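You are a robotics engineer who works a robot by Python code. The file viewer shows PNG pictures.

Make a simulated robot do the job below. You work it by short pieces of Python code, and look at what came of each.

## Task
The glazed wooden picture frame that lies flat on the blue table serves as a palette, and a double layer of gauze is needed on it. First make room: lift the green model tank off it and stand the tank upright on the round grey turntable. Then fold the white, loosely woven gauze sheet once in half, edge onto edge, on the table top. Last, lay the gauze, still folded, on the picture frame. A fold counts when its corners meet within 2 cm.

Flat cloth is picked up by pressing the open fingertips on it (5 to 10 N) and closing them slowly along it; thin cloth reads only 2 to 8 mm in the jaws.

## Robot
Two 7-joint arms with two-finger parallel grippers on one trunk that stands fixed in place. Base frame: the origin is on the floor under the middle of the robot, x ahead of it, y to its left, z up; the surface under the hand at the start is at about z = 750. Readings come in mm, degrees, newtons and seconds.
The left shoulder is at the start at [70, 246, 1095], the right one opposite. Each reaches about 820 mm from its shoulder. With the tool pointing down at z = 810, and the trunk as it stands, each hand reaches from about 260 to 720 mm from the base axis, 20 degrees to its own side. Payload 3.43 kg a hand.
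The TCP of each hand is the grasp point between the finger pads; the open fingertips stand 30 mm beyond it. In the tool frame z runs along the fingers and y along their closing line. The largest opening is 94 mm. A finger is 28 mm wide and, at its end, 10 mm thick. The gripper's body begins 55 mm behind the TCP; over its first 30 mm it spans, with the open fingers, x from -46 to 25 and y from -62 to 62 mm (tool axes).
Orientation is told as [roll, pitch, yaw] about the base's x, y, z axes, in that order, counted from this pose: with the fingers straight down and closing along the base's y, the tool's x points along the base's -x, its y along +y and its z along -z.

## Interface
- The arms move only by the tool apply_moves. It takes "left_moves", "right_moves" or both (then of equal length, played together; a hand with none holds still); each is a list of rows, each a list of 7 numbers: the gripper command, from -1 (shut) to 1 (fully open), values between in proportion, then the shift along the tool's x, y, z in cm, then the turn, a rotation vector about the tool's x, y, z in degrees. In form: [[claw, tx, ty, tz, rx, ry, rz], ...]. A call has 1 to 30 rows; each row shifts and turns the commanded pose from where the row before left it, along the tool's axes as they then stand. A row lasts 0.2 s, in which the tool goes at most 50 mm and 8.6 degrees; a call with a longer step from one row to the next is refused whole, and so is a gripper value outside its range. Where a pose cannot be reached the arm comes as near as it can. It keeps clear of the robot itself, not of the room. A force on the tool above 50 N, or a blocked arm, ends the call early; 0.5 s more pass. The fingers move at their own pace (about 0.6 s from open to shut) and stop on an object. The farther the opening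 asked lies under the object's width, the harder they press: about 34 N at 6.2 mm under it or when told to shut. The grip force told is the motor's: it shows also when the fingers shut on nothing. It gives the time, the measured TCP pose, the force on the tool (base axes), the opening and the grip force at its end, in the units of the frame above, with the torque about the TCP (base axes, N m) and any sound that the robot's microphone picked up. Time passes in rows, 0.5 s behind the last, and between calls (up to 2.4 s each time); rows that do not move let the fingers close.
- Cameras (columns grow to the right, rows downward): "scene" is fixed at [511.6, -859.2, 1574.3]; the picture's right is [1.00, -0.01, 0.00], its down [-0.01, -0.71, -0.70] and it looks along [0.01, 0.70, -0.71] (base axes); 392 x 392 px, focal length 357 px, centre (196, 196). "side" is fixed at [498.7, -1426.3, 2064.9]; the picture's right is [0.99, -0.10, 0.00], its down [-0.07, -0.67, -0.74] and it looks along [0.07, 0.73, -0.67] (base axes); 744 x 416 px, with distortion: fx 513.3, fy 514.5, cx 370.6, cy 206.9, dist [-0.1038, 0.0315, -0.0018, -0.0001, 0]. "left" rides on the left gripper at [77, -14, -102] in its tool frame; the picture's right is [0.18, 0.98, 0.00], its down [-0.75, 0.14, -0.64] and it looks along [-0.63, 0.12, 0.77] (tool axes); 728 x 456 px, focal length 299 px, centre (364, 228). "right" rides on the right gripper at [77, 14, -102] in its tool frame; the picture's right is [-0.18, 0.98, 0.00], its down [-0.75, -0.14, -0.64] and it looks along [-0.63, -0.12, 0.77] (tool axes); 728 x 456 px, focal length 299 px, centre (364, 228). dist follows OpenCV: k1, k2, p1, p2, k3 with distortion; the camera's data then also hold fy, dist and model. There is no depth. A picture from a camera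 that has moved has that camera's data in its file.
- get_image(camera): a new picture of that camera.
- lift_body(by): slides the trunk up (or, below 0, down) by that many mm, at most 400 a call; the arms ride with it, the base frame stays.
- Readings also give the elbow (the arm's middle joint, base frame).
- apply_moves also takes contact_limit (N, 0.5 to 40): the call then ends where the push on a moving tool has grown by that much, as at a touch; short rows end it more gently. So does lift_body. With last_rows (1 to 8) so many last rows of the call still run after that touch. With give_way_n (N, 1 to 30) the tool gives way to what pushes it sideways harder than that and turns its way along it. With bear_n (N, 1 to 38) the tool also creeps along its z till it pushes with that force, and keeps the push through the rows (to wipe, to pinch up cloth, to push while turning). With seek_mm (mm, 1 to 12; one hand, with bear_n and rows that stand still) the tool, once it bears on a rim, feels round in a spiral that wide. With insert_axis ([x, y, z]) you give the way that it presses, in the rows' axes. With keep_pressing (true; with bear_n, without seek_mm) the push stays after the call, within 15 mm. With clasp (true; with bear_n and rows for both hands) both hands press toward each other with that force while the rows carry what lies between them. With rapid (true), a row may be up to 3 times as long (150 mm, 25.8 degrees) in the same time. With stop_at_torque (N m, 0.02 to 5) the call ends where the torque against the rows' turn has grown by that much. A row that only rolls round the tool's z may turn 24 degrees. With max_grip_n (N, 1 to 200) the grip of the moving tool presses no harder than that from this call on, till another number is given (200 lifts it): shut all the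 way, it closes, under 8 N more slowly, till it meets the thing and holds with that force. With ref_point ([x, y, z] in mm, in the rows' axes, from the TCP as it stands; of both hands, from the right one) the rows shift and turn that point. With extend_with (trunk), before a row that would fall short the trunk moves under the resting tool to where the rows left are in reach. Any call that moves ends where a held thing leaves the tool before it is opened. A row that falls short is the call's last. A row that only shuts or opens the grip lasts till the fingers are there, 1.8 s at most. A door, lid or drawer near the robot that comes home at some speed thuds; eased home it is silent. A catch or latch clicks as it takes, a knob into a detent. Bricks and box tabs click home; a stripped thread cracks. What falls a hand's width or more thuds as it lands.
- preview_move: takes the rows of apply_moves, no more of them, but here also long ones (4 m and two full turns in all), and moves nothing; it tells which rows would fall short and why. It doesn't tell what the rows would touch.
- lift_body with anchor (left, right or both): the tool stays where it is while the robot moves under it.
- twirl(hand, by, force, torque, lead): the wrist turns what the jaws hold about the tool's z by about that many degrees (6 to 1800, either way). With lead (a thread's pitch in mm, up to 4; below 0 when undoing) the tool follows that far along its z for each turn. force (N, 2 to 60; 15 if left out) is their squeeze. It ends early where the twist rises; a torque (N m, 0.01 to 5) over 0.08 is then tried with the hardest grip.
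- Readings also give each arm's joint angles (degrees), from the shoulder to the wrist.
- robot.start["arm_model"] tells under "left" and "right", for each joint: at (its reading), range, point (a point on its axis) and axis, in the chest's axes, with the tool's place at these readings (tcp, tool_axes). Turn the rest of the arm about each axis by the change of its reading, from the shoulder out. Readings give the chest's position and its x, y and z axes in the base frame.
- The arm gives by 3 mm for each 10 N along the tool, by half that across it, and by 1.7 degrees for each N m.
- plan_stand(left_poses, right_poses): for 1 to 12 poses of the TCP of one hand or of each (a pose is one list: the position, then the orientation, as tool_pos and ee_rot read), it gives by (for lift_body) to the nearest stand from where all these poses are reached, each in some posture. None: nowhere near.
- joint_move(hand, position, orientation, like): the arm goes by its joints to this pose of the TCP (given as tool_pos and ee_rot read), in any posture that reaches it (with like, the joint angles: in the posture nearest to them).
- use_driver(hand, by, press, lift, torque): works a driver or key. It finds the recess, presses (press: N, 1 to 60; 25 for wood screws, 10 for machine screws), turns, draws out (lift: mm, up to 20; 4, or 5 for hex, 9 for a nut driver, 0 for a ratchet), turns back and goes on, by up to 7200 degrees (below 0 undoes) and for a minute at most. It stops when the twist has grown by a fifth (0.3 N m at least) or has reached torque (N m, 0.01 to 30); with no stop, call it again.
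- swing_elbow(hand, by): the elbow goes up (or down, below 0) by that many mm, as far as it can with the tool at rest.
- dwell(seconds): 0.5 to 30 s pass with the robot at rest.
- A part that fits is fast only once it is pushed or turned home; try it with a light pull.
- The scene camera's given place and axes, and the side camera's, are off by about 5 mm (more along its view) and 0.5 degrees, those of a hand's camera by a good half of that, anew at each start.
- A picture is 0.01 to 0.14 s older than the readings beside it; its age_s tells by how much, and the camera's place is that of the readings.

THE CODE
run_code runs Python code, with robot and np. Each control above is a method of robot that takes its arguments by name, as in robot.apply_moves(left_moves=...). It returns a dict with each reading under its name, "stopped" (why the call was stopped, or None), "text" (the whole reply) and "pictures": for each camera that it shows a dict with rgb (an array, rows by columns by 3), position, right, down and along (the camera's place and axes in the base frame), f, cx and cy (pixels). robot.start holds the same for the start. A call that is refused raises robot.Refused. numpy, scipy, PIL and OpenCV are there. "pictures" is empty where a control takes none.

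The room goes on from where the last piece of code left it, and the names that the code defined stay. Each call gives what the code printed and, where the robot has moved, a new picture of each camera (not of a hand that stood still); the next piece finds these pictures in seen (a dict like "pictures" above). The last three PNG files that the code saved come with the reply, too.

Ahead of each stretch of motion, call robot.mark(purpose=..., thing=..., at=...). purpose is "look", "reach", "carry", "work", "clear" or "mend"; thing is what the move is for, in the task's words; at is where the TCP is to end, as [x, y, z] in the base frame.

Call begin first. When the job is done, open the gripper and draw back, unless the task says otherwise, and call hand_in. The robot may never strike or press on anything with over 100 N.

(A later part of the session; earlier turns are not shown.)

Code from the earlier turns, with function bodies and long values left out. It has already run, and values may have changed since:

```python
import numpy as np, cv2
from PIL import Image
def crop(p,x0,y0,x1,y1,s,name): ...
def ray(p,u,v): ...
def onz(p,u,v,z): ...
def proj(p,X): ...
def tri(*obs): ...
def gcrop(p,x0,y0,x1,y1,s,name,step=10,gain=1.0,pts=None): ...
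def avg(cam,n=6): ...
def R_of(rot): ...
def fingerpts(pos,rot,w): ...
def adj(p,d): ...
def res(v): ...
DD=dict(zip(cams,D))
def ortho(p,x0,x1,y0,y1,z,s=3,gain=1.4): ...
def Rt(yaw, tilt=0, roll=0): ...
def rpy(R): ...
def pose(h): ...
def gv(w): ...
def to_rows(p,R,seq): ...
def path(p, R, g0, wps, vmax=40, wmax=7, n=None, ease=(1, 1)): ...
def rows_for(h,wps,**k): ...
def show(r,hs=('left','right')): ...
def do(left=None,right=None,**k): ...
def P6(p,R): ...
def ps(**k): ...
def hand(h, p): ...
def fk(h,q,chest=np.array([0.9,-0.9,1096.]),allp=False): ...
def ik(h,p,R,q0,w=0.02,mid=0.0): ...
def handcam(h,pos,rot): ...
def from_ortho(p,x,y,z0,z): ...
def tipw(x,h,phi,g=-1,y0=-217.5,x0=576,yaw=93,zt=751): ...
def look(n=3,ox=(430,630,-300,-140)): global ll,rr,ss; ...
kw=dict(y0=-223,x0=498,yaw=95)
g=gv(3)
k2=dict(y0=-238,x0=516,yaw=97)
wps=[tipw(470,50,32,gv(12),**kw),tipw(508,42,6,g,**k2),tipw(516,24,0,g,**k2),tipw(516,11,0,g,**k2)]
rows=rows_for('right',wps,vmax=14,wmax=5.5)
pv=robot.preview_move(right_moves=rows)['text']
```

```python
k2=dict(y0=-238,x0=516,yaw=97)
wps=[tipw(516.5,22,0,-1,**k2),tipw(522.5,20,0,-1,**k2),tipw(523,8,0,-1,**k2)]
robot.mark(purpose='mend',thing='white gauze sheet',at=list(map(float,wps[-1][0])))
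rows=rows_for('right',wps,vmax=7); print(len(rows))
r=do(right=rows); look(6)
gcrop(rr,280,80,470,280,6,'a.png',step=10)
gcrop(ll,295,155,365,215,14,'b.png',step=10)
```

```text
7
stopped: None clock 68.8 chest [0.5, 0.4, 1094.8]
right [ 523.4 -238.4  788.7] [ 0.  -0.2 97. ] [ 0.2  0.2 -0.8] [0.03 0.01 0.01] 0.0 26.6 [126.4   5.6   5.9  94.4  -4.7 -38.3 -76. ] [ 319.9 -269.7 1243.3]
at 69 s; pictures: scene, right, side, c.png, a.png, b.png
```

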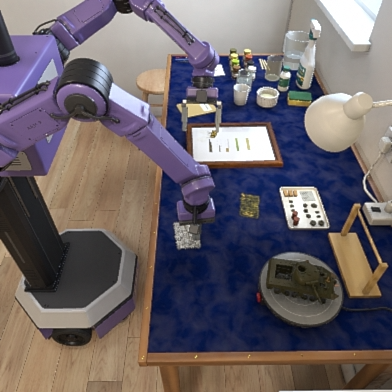

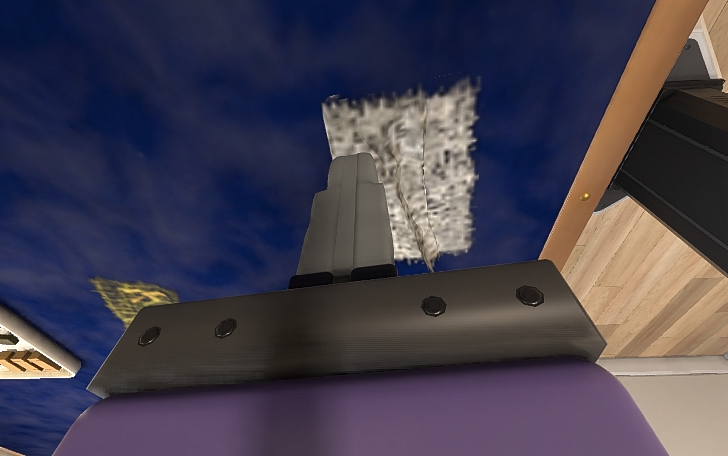

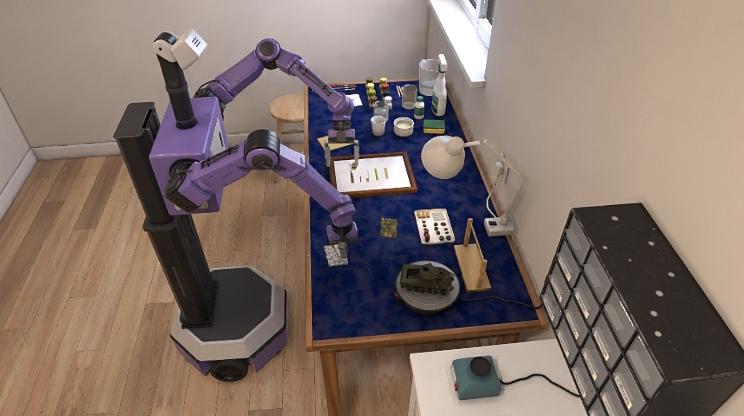

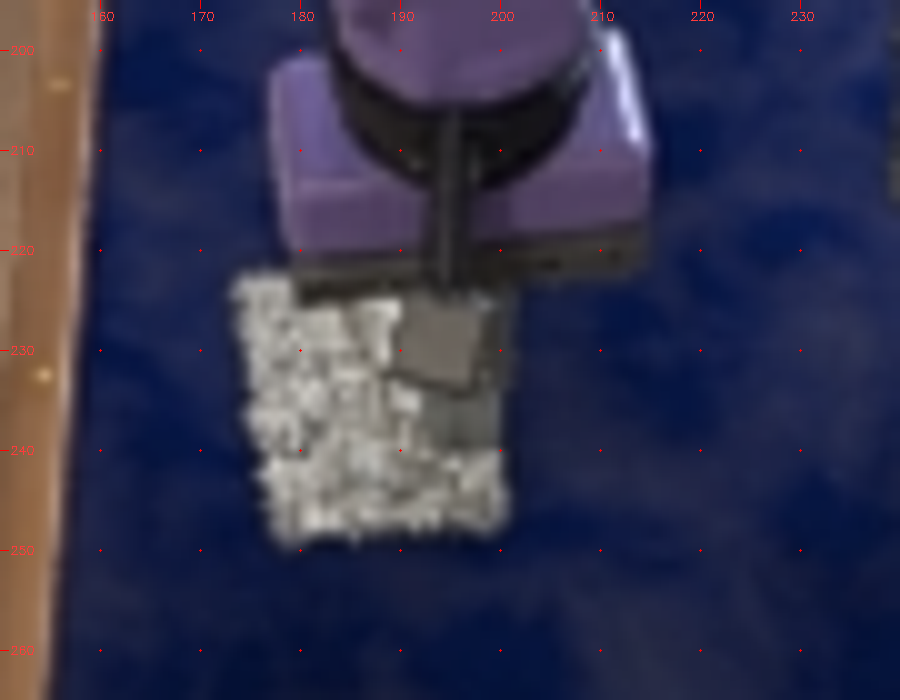

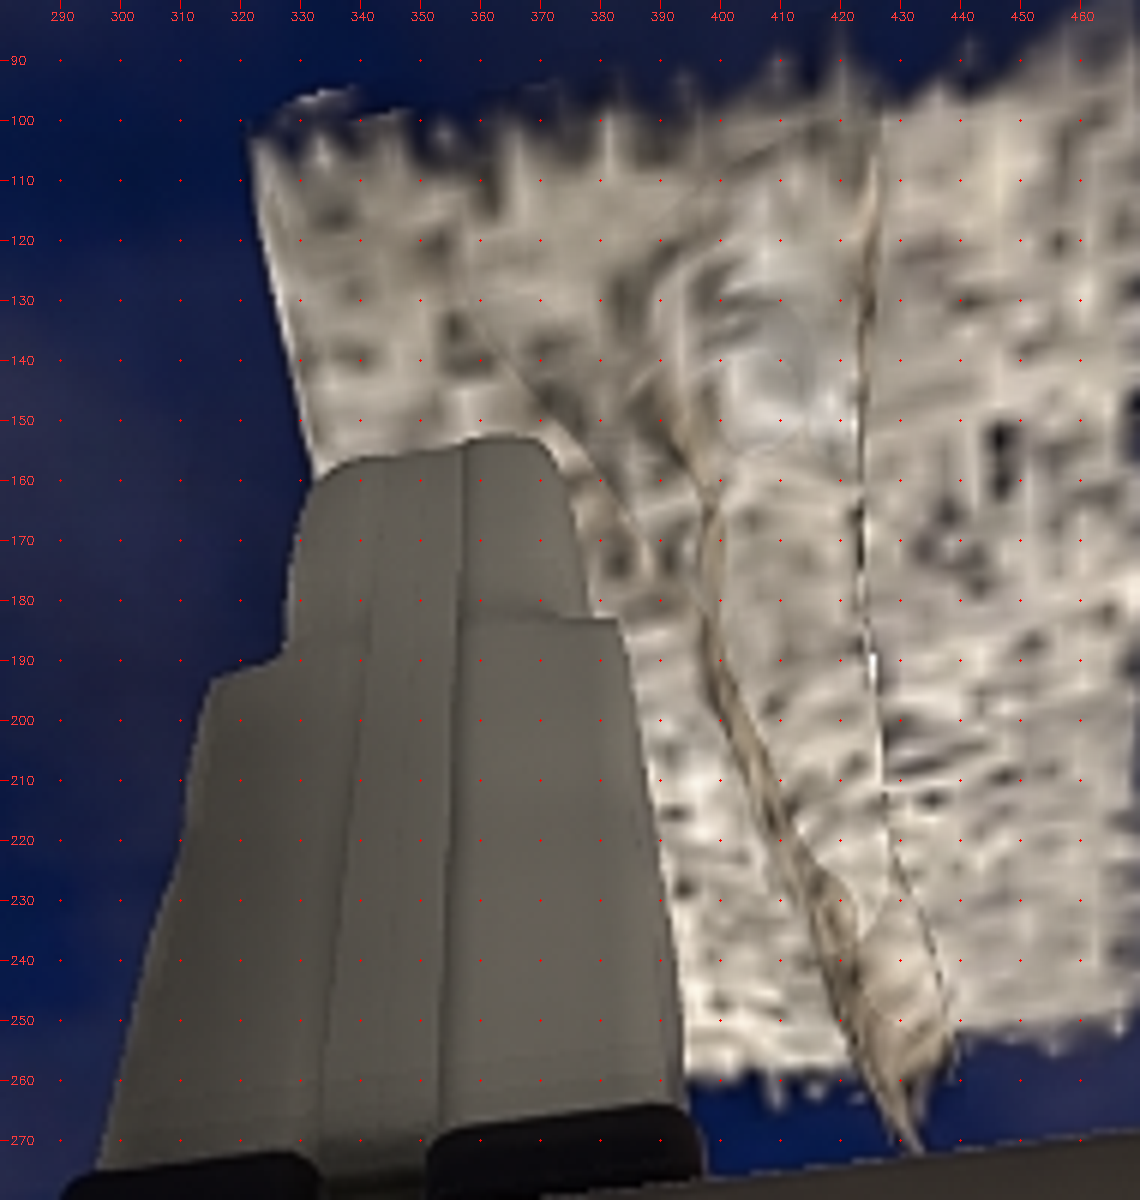

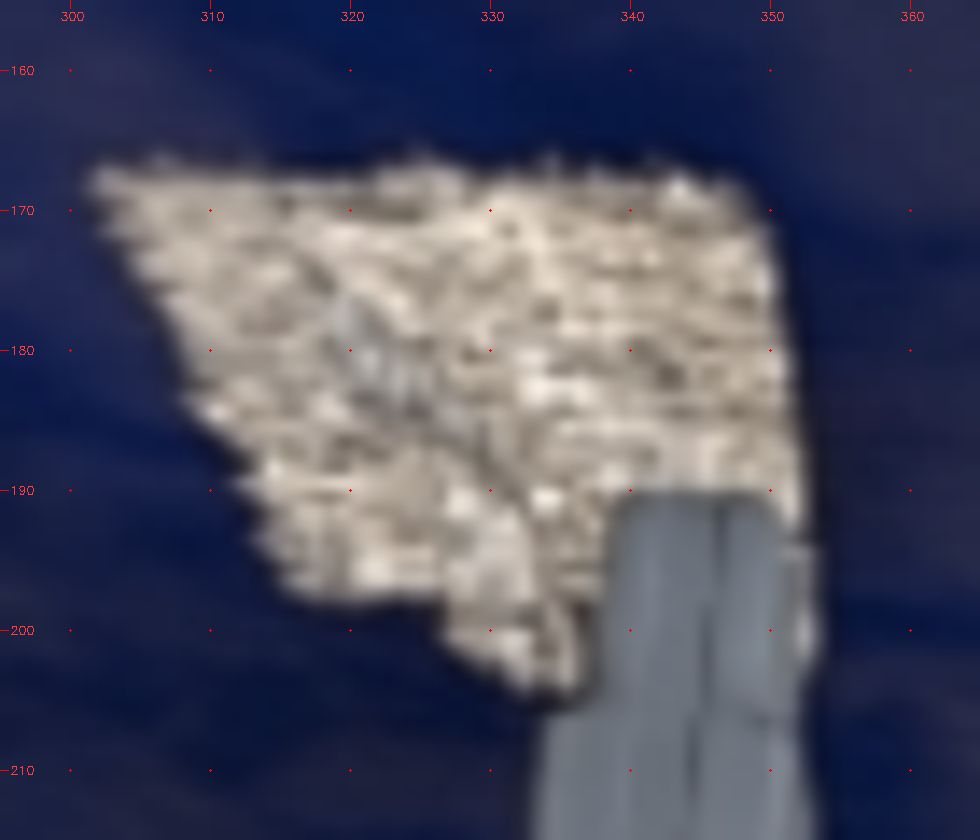

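```python
robot.mark(purpose='work',thing='white gauze sheet',at=[499.,-241.,783.])
rows=[[-1,0,0,0,0,0,0]]*5+[[gv(4*i),0,0.2,0,0,0,0] for i in range(1,13)]+[[gv(48),0,0,0,0,0,0]]*2
r=do(right=rows,bear_n=3); look(6)
gcrop(rr,260,60,490,280,5,'a.png',step=10)
gcrop(ll,290,155,365,215,13,'b.png',step=10)
```

```text
stopped: None clock 72.8 chest [0.4, 0.6, 1094.8]
right [ 499.8 -241.1  782.7] [-0.2  0.1 97. ] [1.2 0.  3.9] [ 0.02  0.07 -0.05] 47.4 0.0 [128.1   5.2   4.8 100.1  -6.5 -33.5 -76.3] [ 316.1 -268.7 1250.6]
at 73 s; pictures: scene, right, side, c.png, a.png, b.png
```

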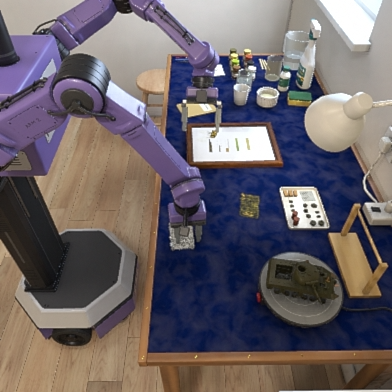

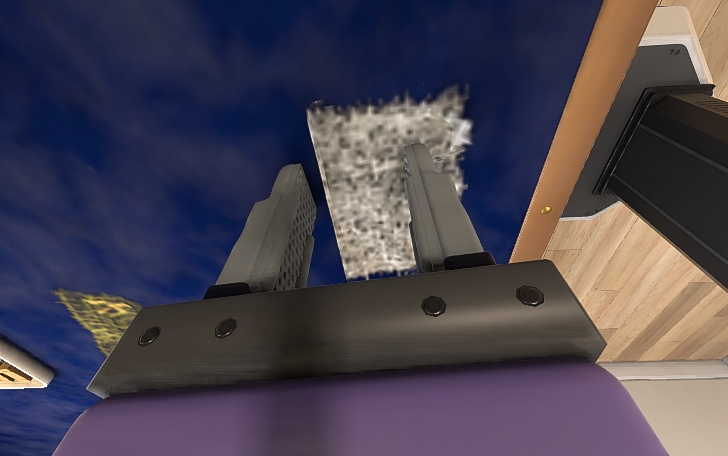

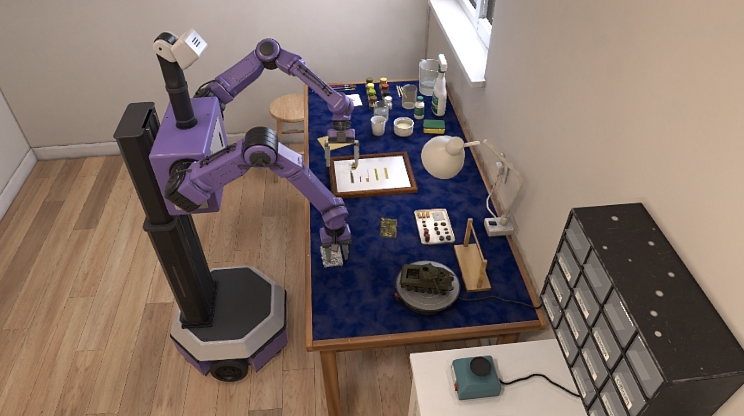

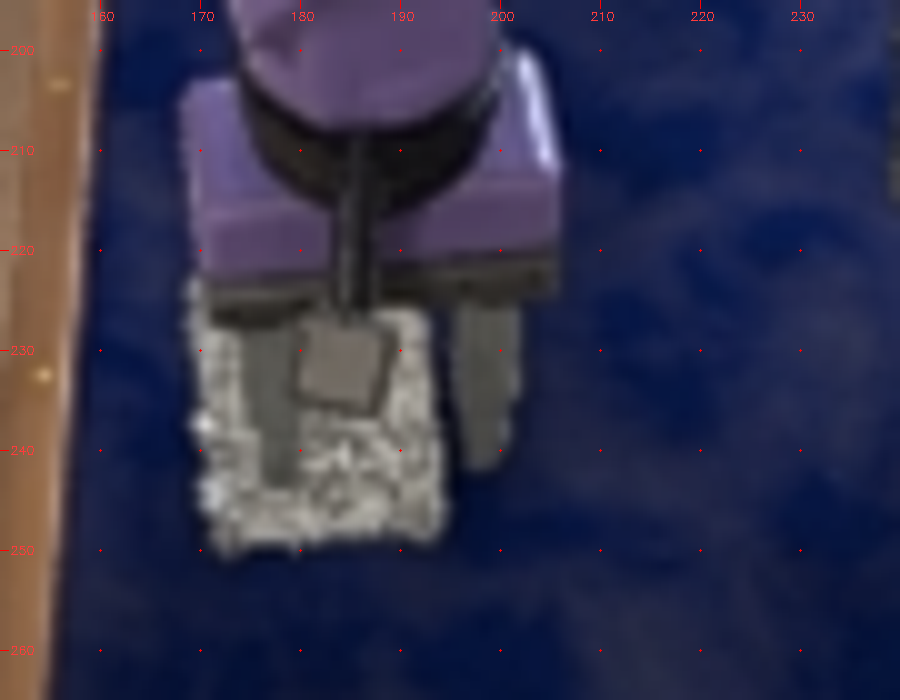

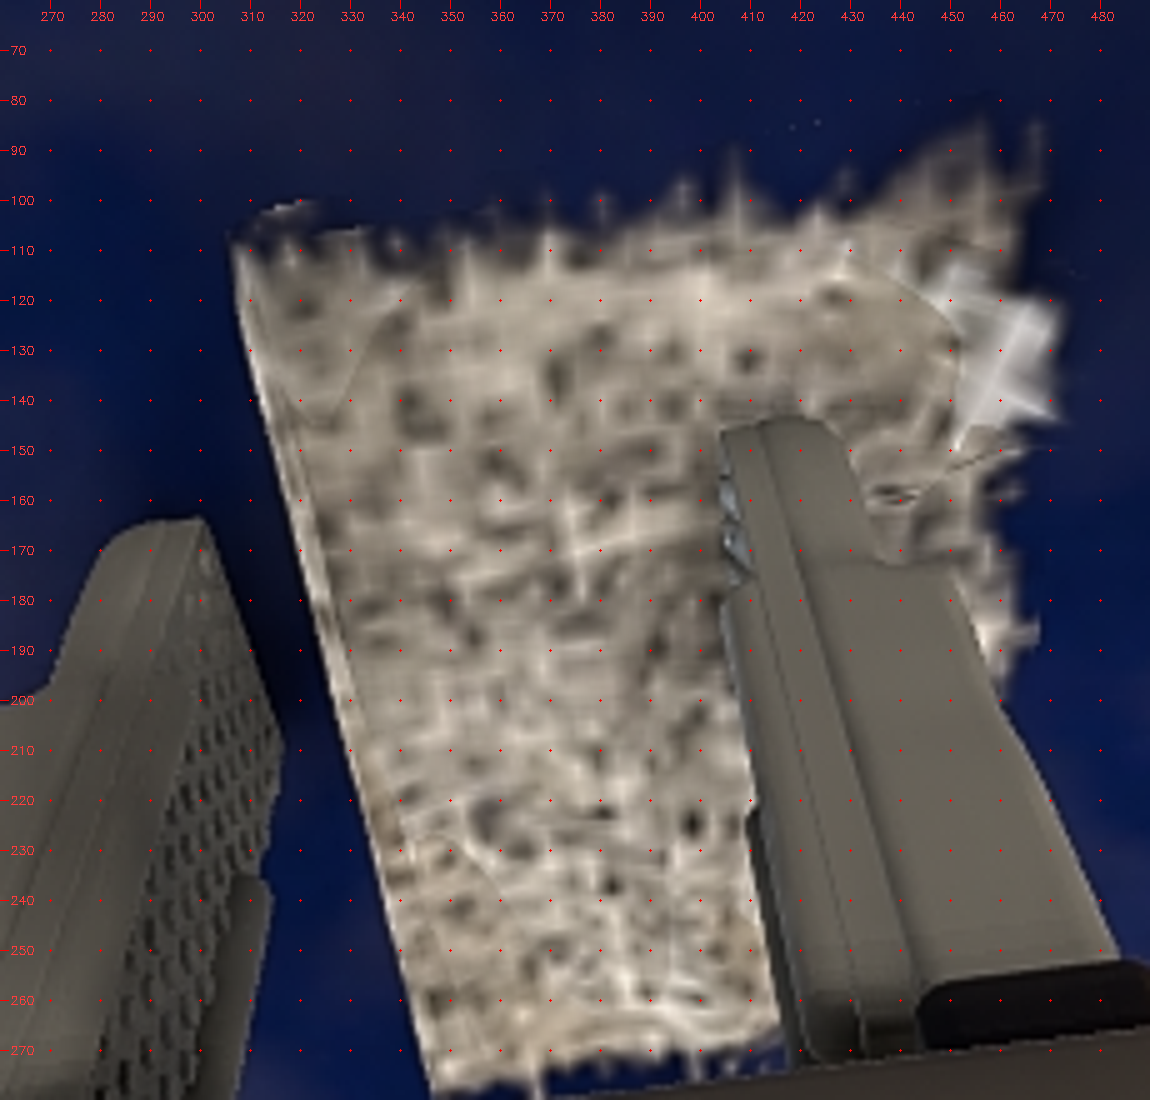

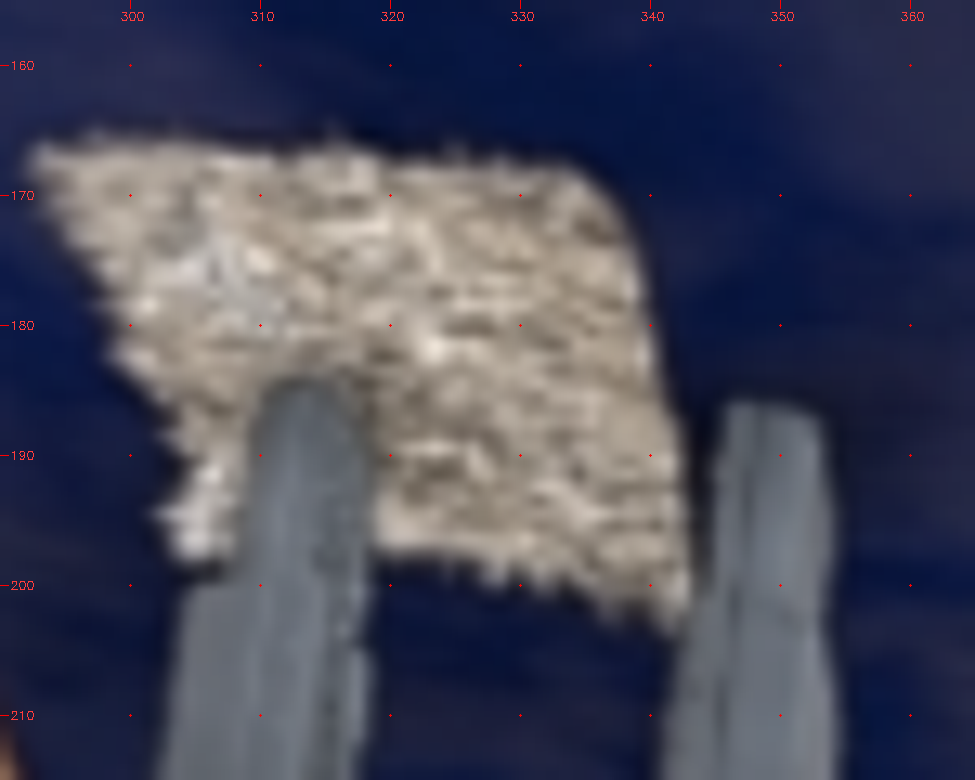

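```python
p,R=pose('right'); g=gv(48)
tgt=p+[-2,8,42]
robot.mark(purpose='clear',thing='white gauze sheet',at=list(map(float,tgt)))
r=do(right=rows_for('right',[(p+[-1,0,12],R,g),(tgt,R,g)],vmax=12)); look(6)
gcrop(rr,280,40,490,240,5,'a.png',step=10)
gcrop(ll,285,155,360,215,13,'b.png',step=10)
gcrop(ss,162,212,202,256,16,'c.png',step=5)
```

```text
stopped: None clock 74.6 chest [0.4, 0.4, 1094.8]
right [ 497.5 -231.6  821.4] [-0.2  0.2 97. ] [-0.5 -0.6  0.2] [-0.01 -0.02 -0.01] 47.7 0.0 [134.8   5.    5.8 103.3  -5.1 -37.7 -74.4] [ 297.2 -266.9 1278.2]
at 75 s; pictures: scene, right, side, a.png, b.png, c.png
```

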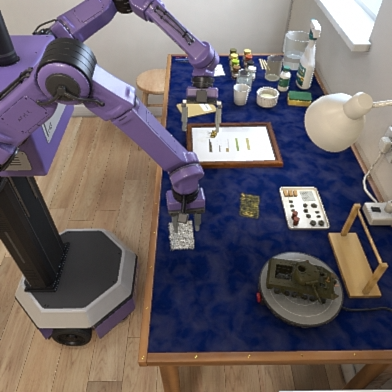

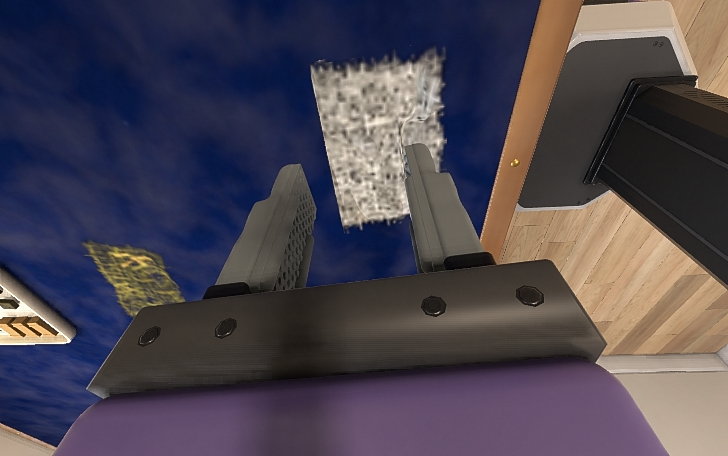

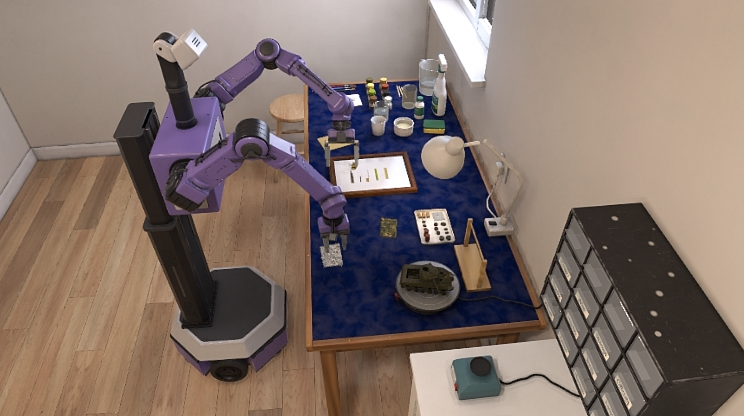

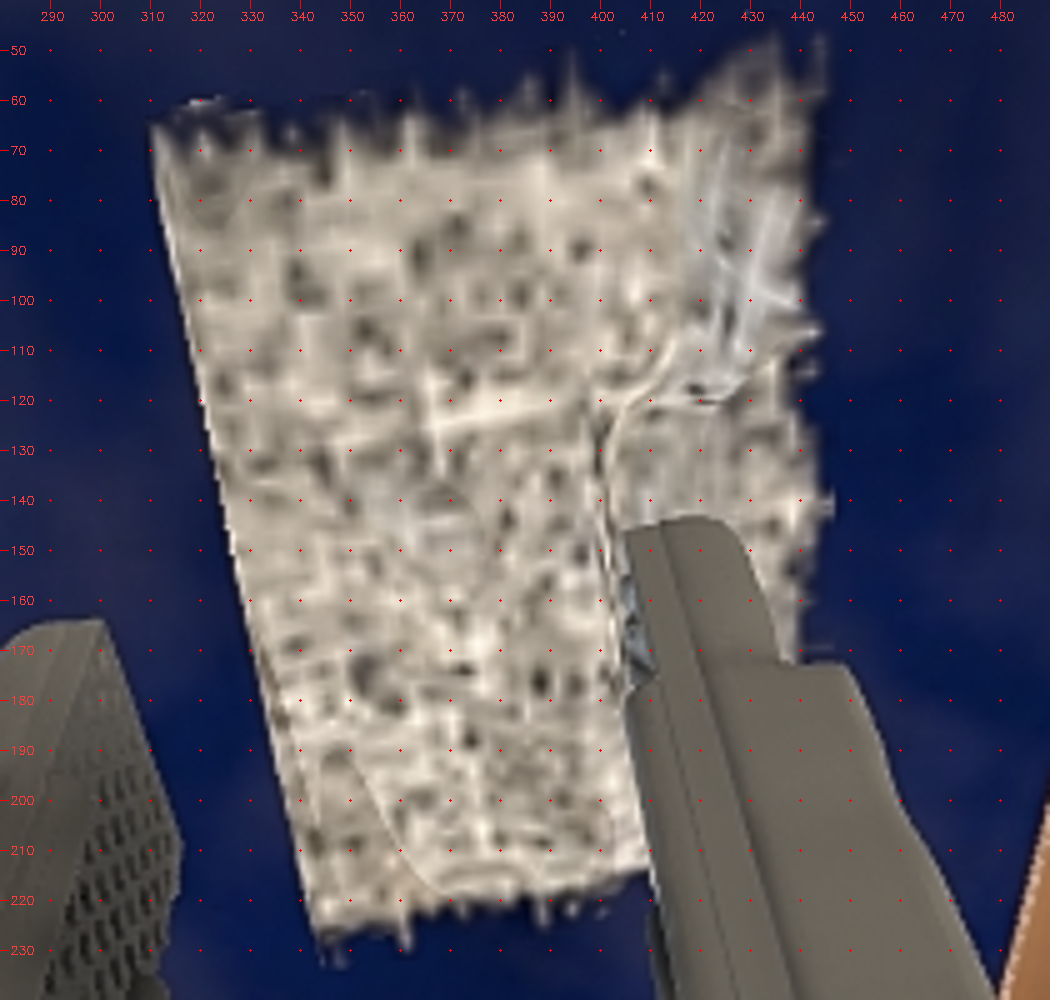

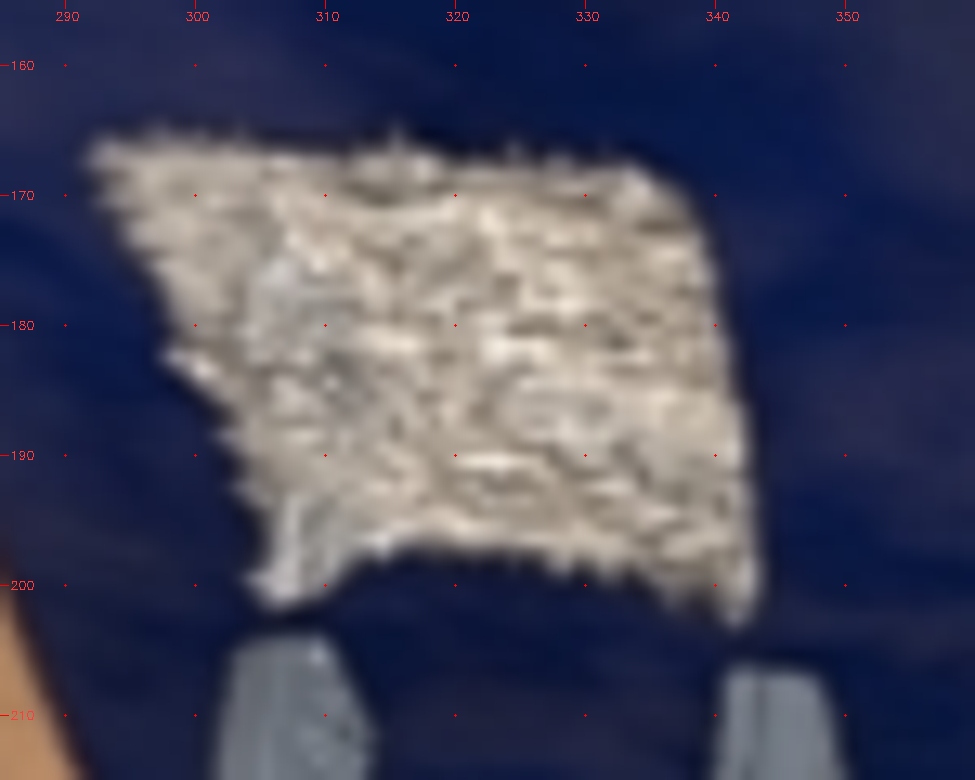

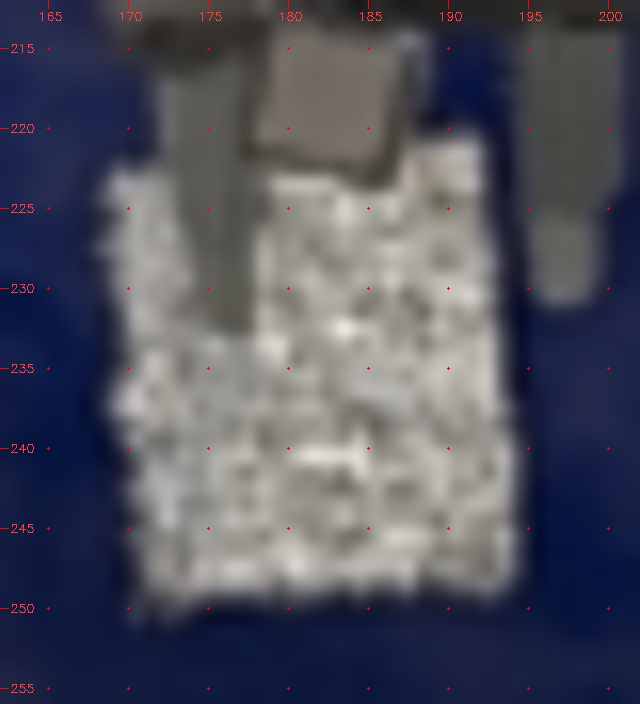

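```python
print('top -y',tri((rr,438,82),(ll,306,201)))
print('bot -y',onz(rr,441,52,753).round(1))
print('bot +y',onz(ll,292,167,753).round(1), onz(ss,168.5,222.5,753).round(1))
for z in (755,760,765,770): print('top +y?',z,onz(ll,305.5,170,z).round(1),onz(ll,304,174,z).round(1))
print('fold ends',onz(rr,310,65,757).round(1),onz(rr,343,226,757).round(1))
sdd=adj(avg('side',8),DD['side'])
gcrop(sdd,312,235,352,272,20,'a.png',step=5)
Image.fromarray(np.hstack([ortho(rr,425,535,-295,-155,754,6,gain=1.0),ortho(ll,425,535,-295,-155,754,6,gain=1.0)])).save('b.png')
```

```text
top -y (array([ 455.1, -267.6,  766. ]), [0.1, 0.1])
bot -y [ 452.4 -278.   753. ]
bot +y [ 442.  -180.4  753. ] [ 441.9 -177.6  753. ]
top +y? 755 [ 462. -181.  755.] [ 458.4 -193.5  755. ]
top +y? 760 [ 463.8 -172.2  760. ] [ 460.2 -184.4  760. ]
top +y? 765 [ 465.5 -163.4  765. ] [ 462.1 -175.3  765. ]
top +y? 770 [ 467.3 -154.6  770. ] [ 463.9 -166.3  770. ]
fold ends [ 517.1 -276.6  757. ] [ 511.2 -173.5  757. ]
at 75 s; pictures: a.png, b.png
```

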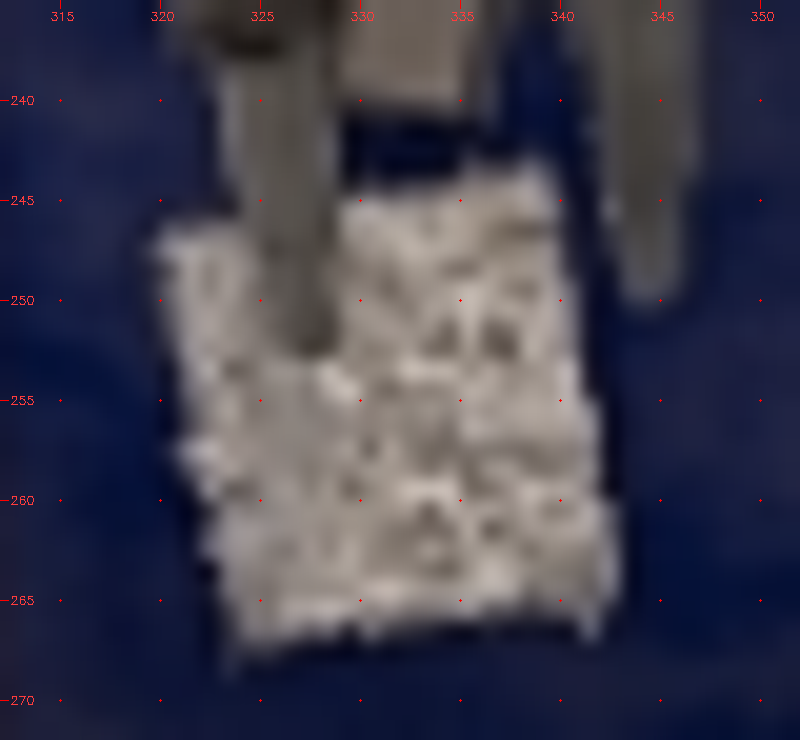

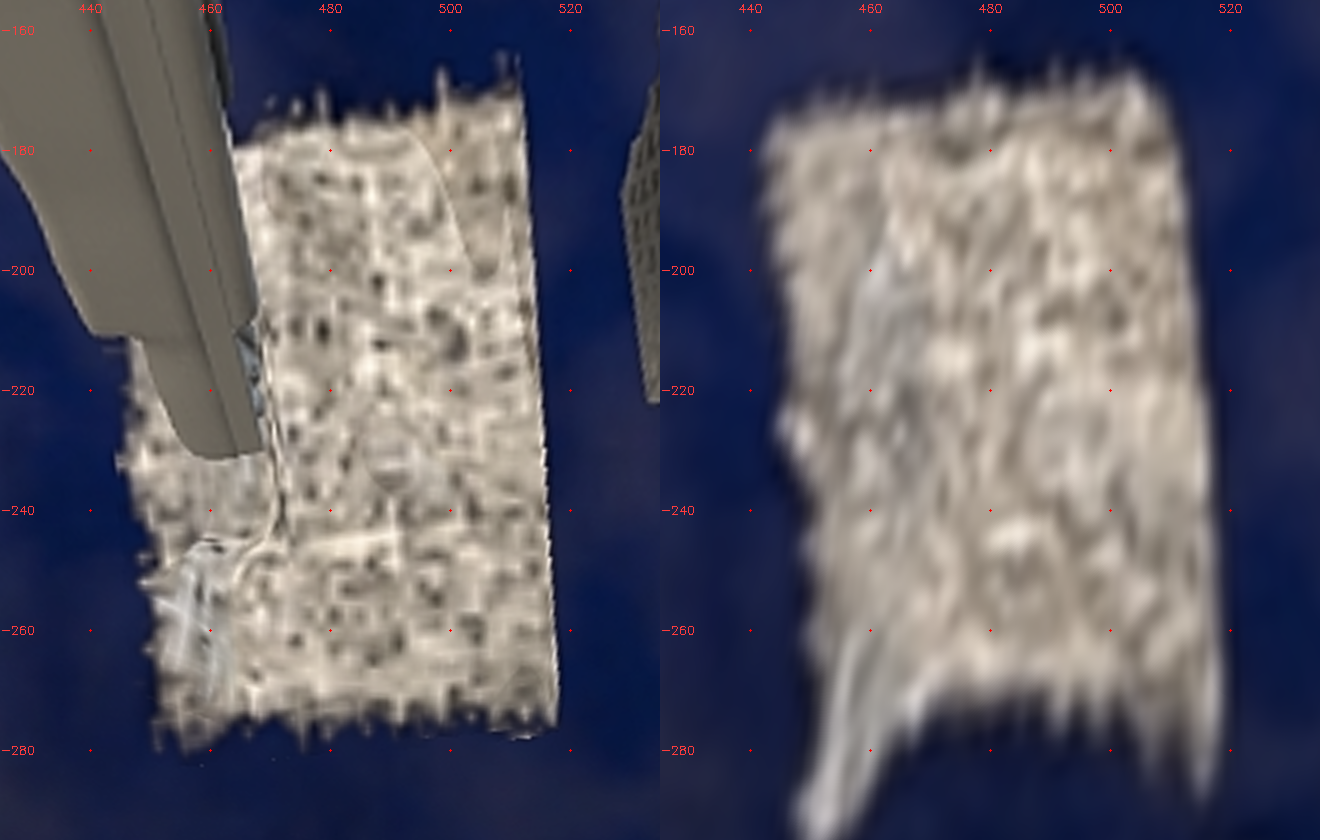

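```python
k3=dict(y0=-203,x0=492,yaw=96)
wps=[tipw(494,30,0,gv(6),**k3),tipw(492,12,0,-1,**k3)]
robot.mark(purpose='mend',thing='white gauze sheet',at=list(map(float,wps[-1][0])))
r=do(right=rows_for('right',wps,vmax=10)); look(6)
gcrop(rr,290,0,500,240,5,'a.png',step=10)
gcrop(ll,285,155,360,215,13,'b.png',step=10)
Image.fromarray(ortho(rr,425,535,-295,-155,754,7,gain=1.0)).save('c.png')
```

```text
stopped: None clock 76.6 chest [0.5, 0.3, 1094.8]
right [ 492.4 -203.6  793.7] [ 0.  -0.1 96.2] [0.3 0.2 0.3] [ 0.02 -0.01 -0.01] 0.0 25.9 [130.6   1.4   7.6 102.3  -4.9 -34.  -71.8] [ 307.6 -247.6 1261.1]
at 77 s; pictures: scene, right, side, a.png, b.png, c.png
```

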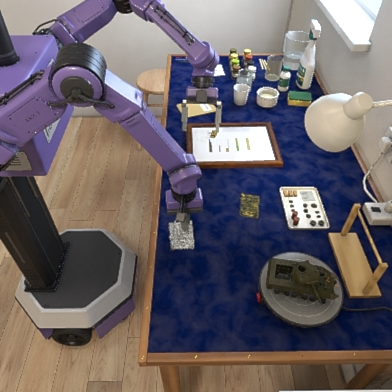

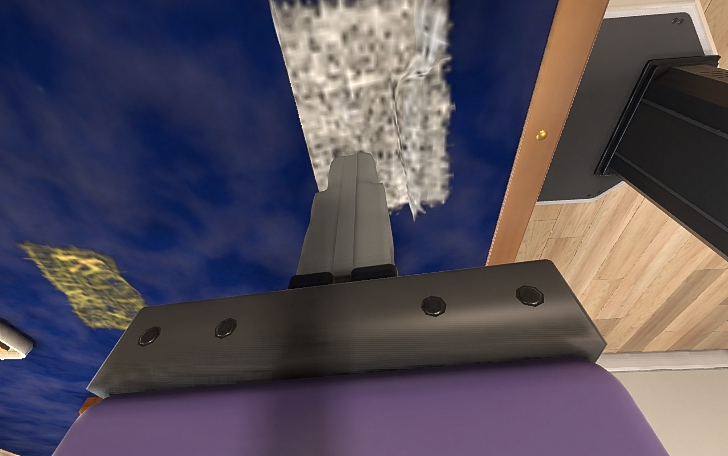

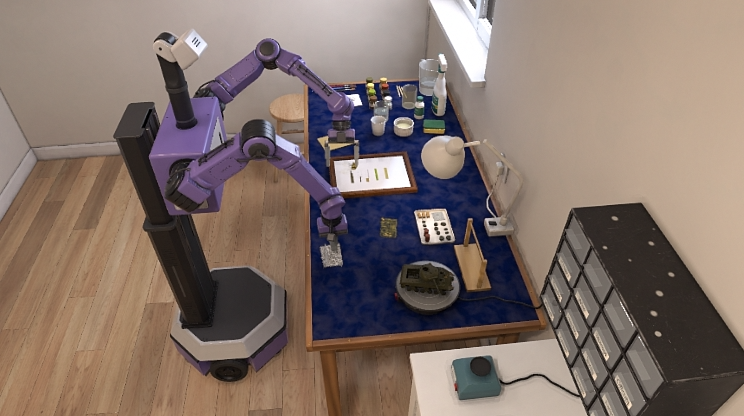

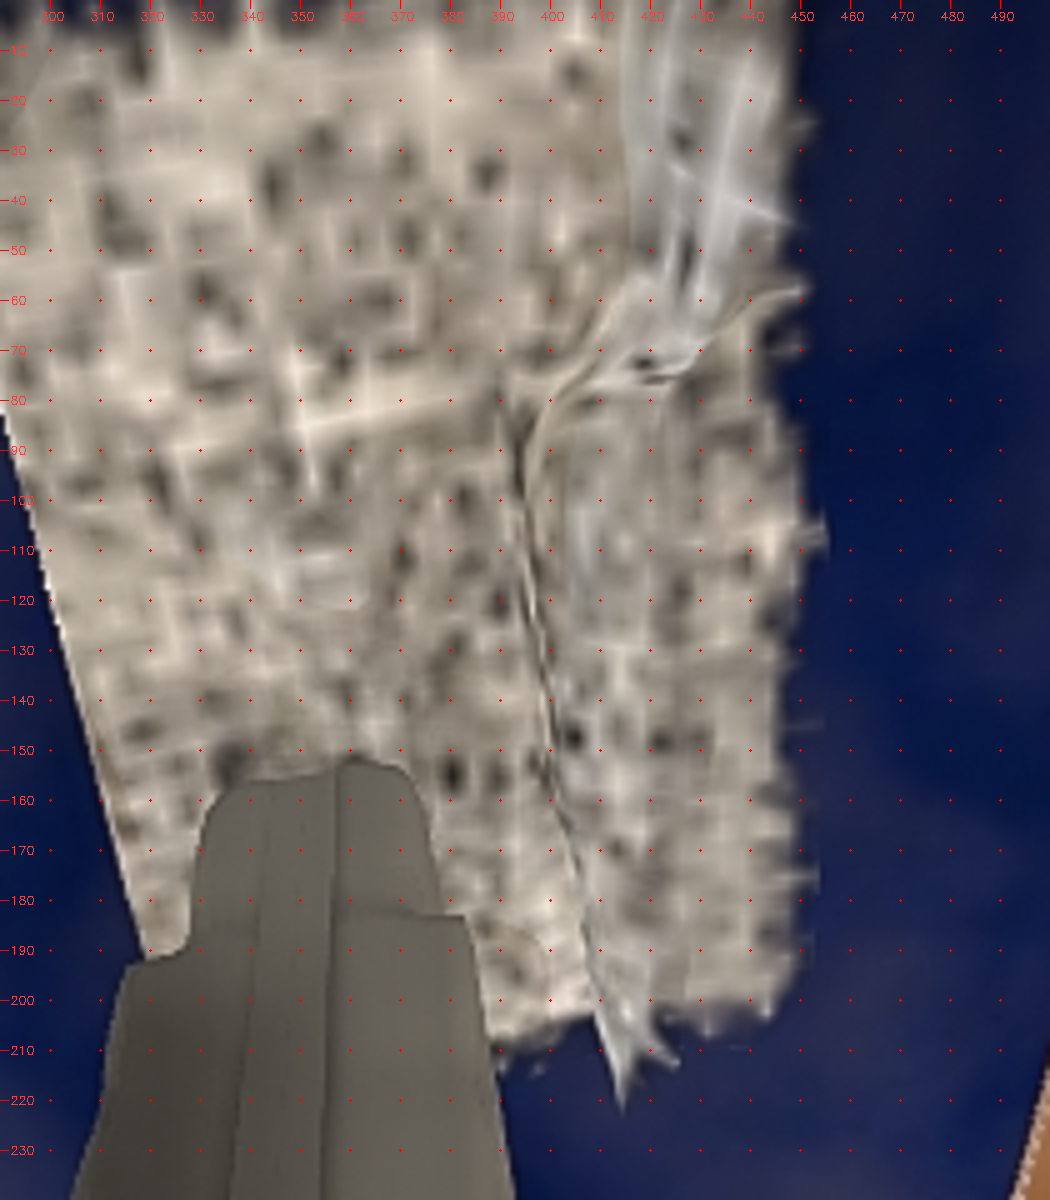

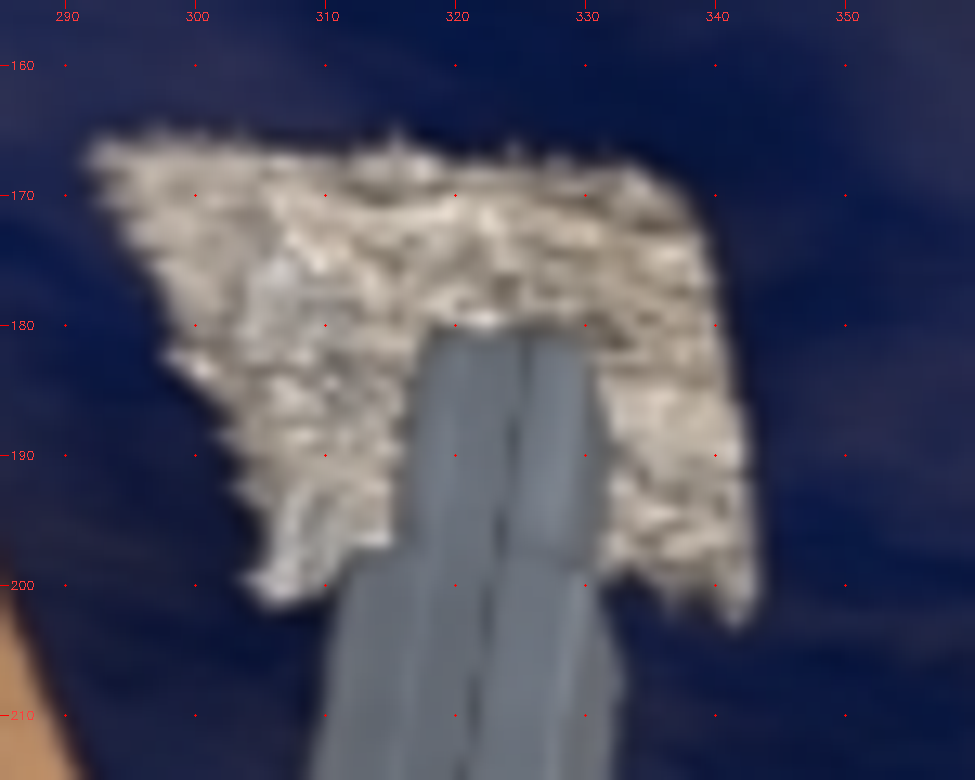

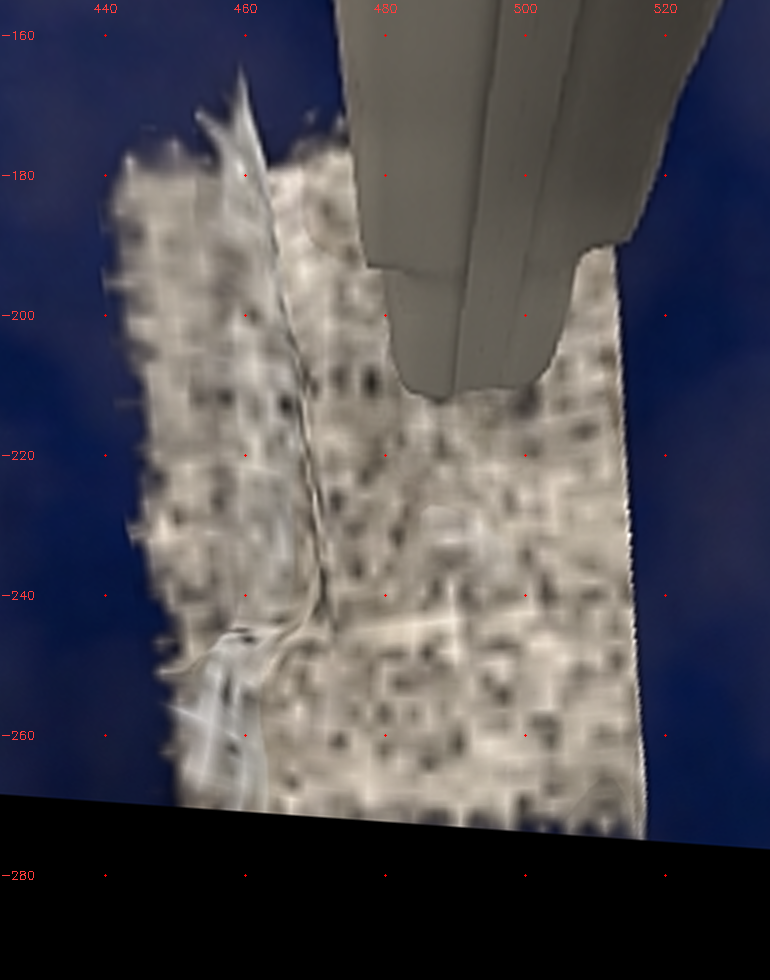

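```python
k3=dict(y0=-205,x0=492,yaw=96)
robot.mark(purpose='work',thing='white gauze sheet',at=[473.,-207.,783.])
p,R=pose('right')
r=do(right=to_rows(p,R,[tipw(492.5,9,-1,-1,**k3),tipw(492.5,6.5,-2,-1,**k3)]))
rows=[[-1,0,0,0,0,0,0]]*5+[[gv(4*i),0,0.2,0,0,0,0] for i in range(1,11)]+[[gv(40),0,0,0,0,0,0]]*2
r=do(right=rows,bear_n=4); look(6)
gcrop(rr,280,0,490,240,5,'a.png',step=10)
gcrop(ll,280,155,355,215,13,'b.png',step=10)
Image.fromarray(ortho(rr,415,535,-295,-155,754,7,gain=1.0)).save('c.png')
```

```text
stopped: None clock 77.5 chest [0.5, 0.6, 1094.8]
right [ 493.8 -203.2  788.4] [ 2.3  0.2 95.8] [-0.1  0.3 -0.4] [-0.02  0.02 -0.01] 0.0 26.6 [128.7   1.2   7.8  99.8  -3.8 -37.2 -70.7] [ 314.7 -248.7 1253.6]
stopped: None clock 81.2 chest [0.2, 0.5, 1094.9]
right [ 474.3 -205.4  783. ] [ 1.7  0.3 95.7] [ 1.6 -0.5  5.8] [ 0.01 -0.19 -0.02] 40.1 0.4 [130.    1.    7.3 104.6  -5.4 -32.6 -71.3] [ 311.6 -246.6 1259.1]
at 81 s; pictures: scene, right, side, a.png, b.png, c.png
```

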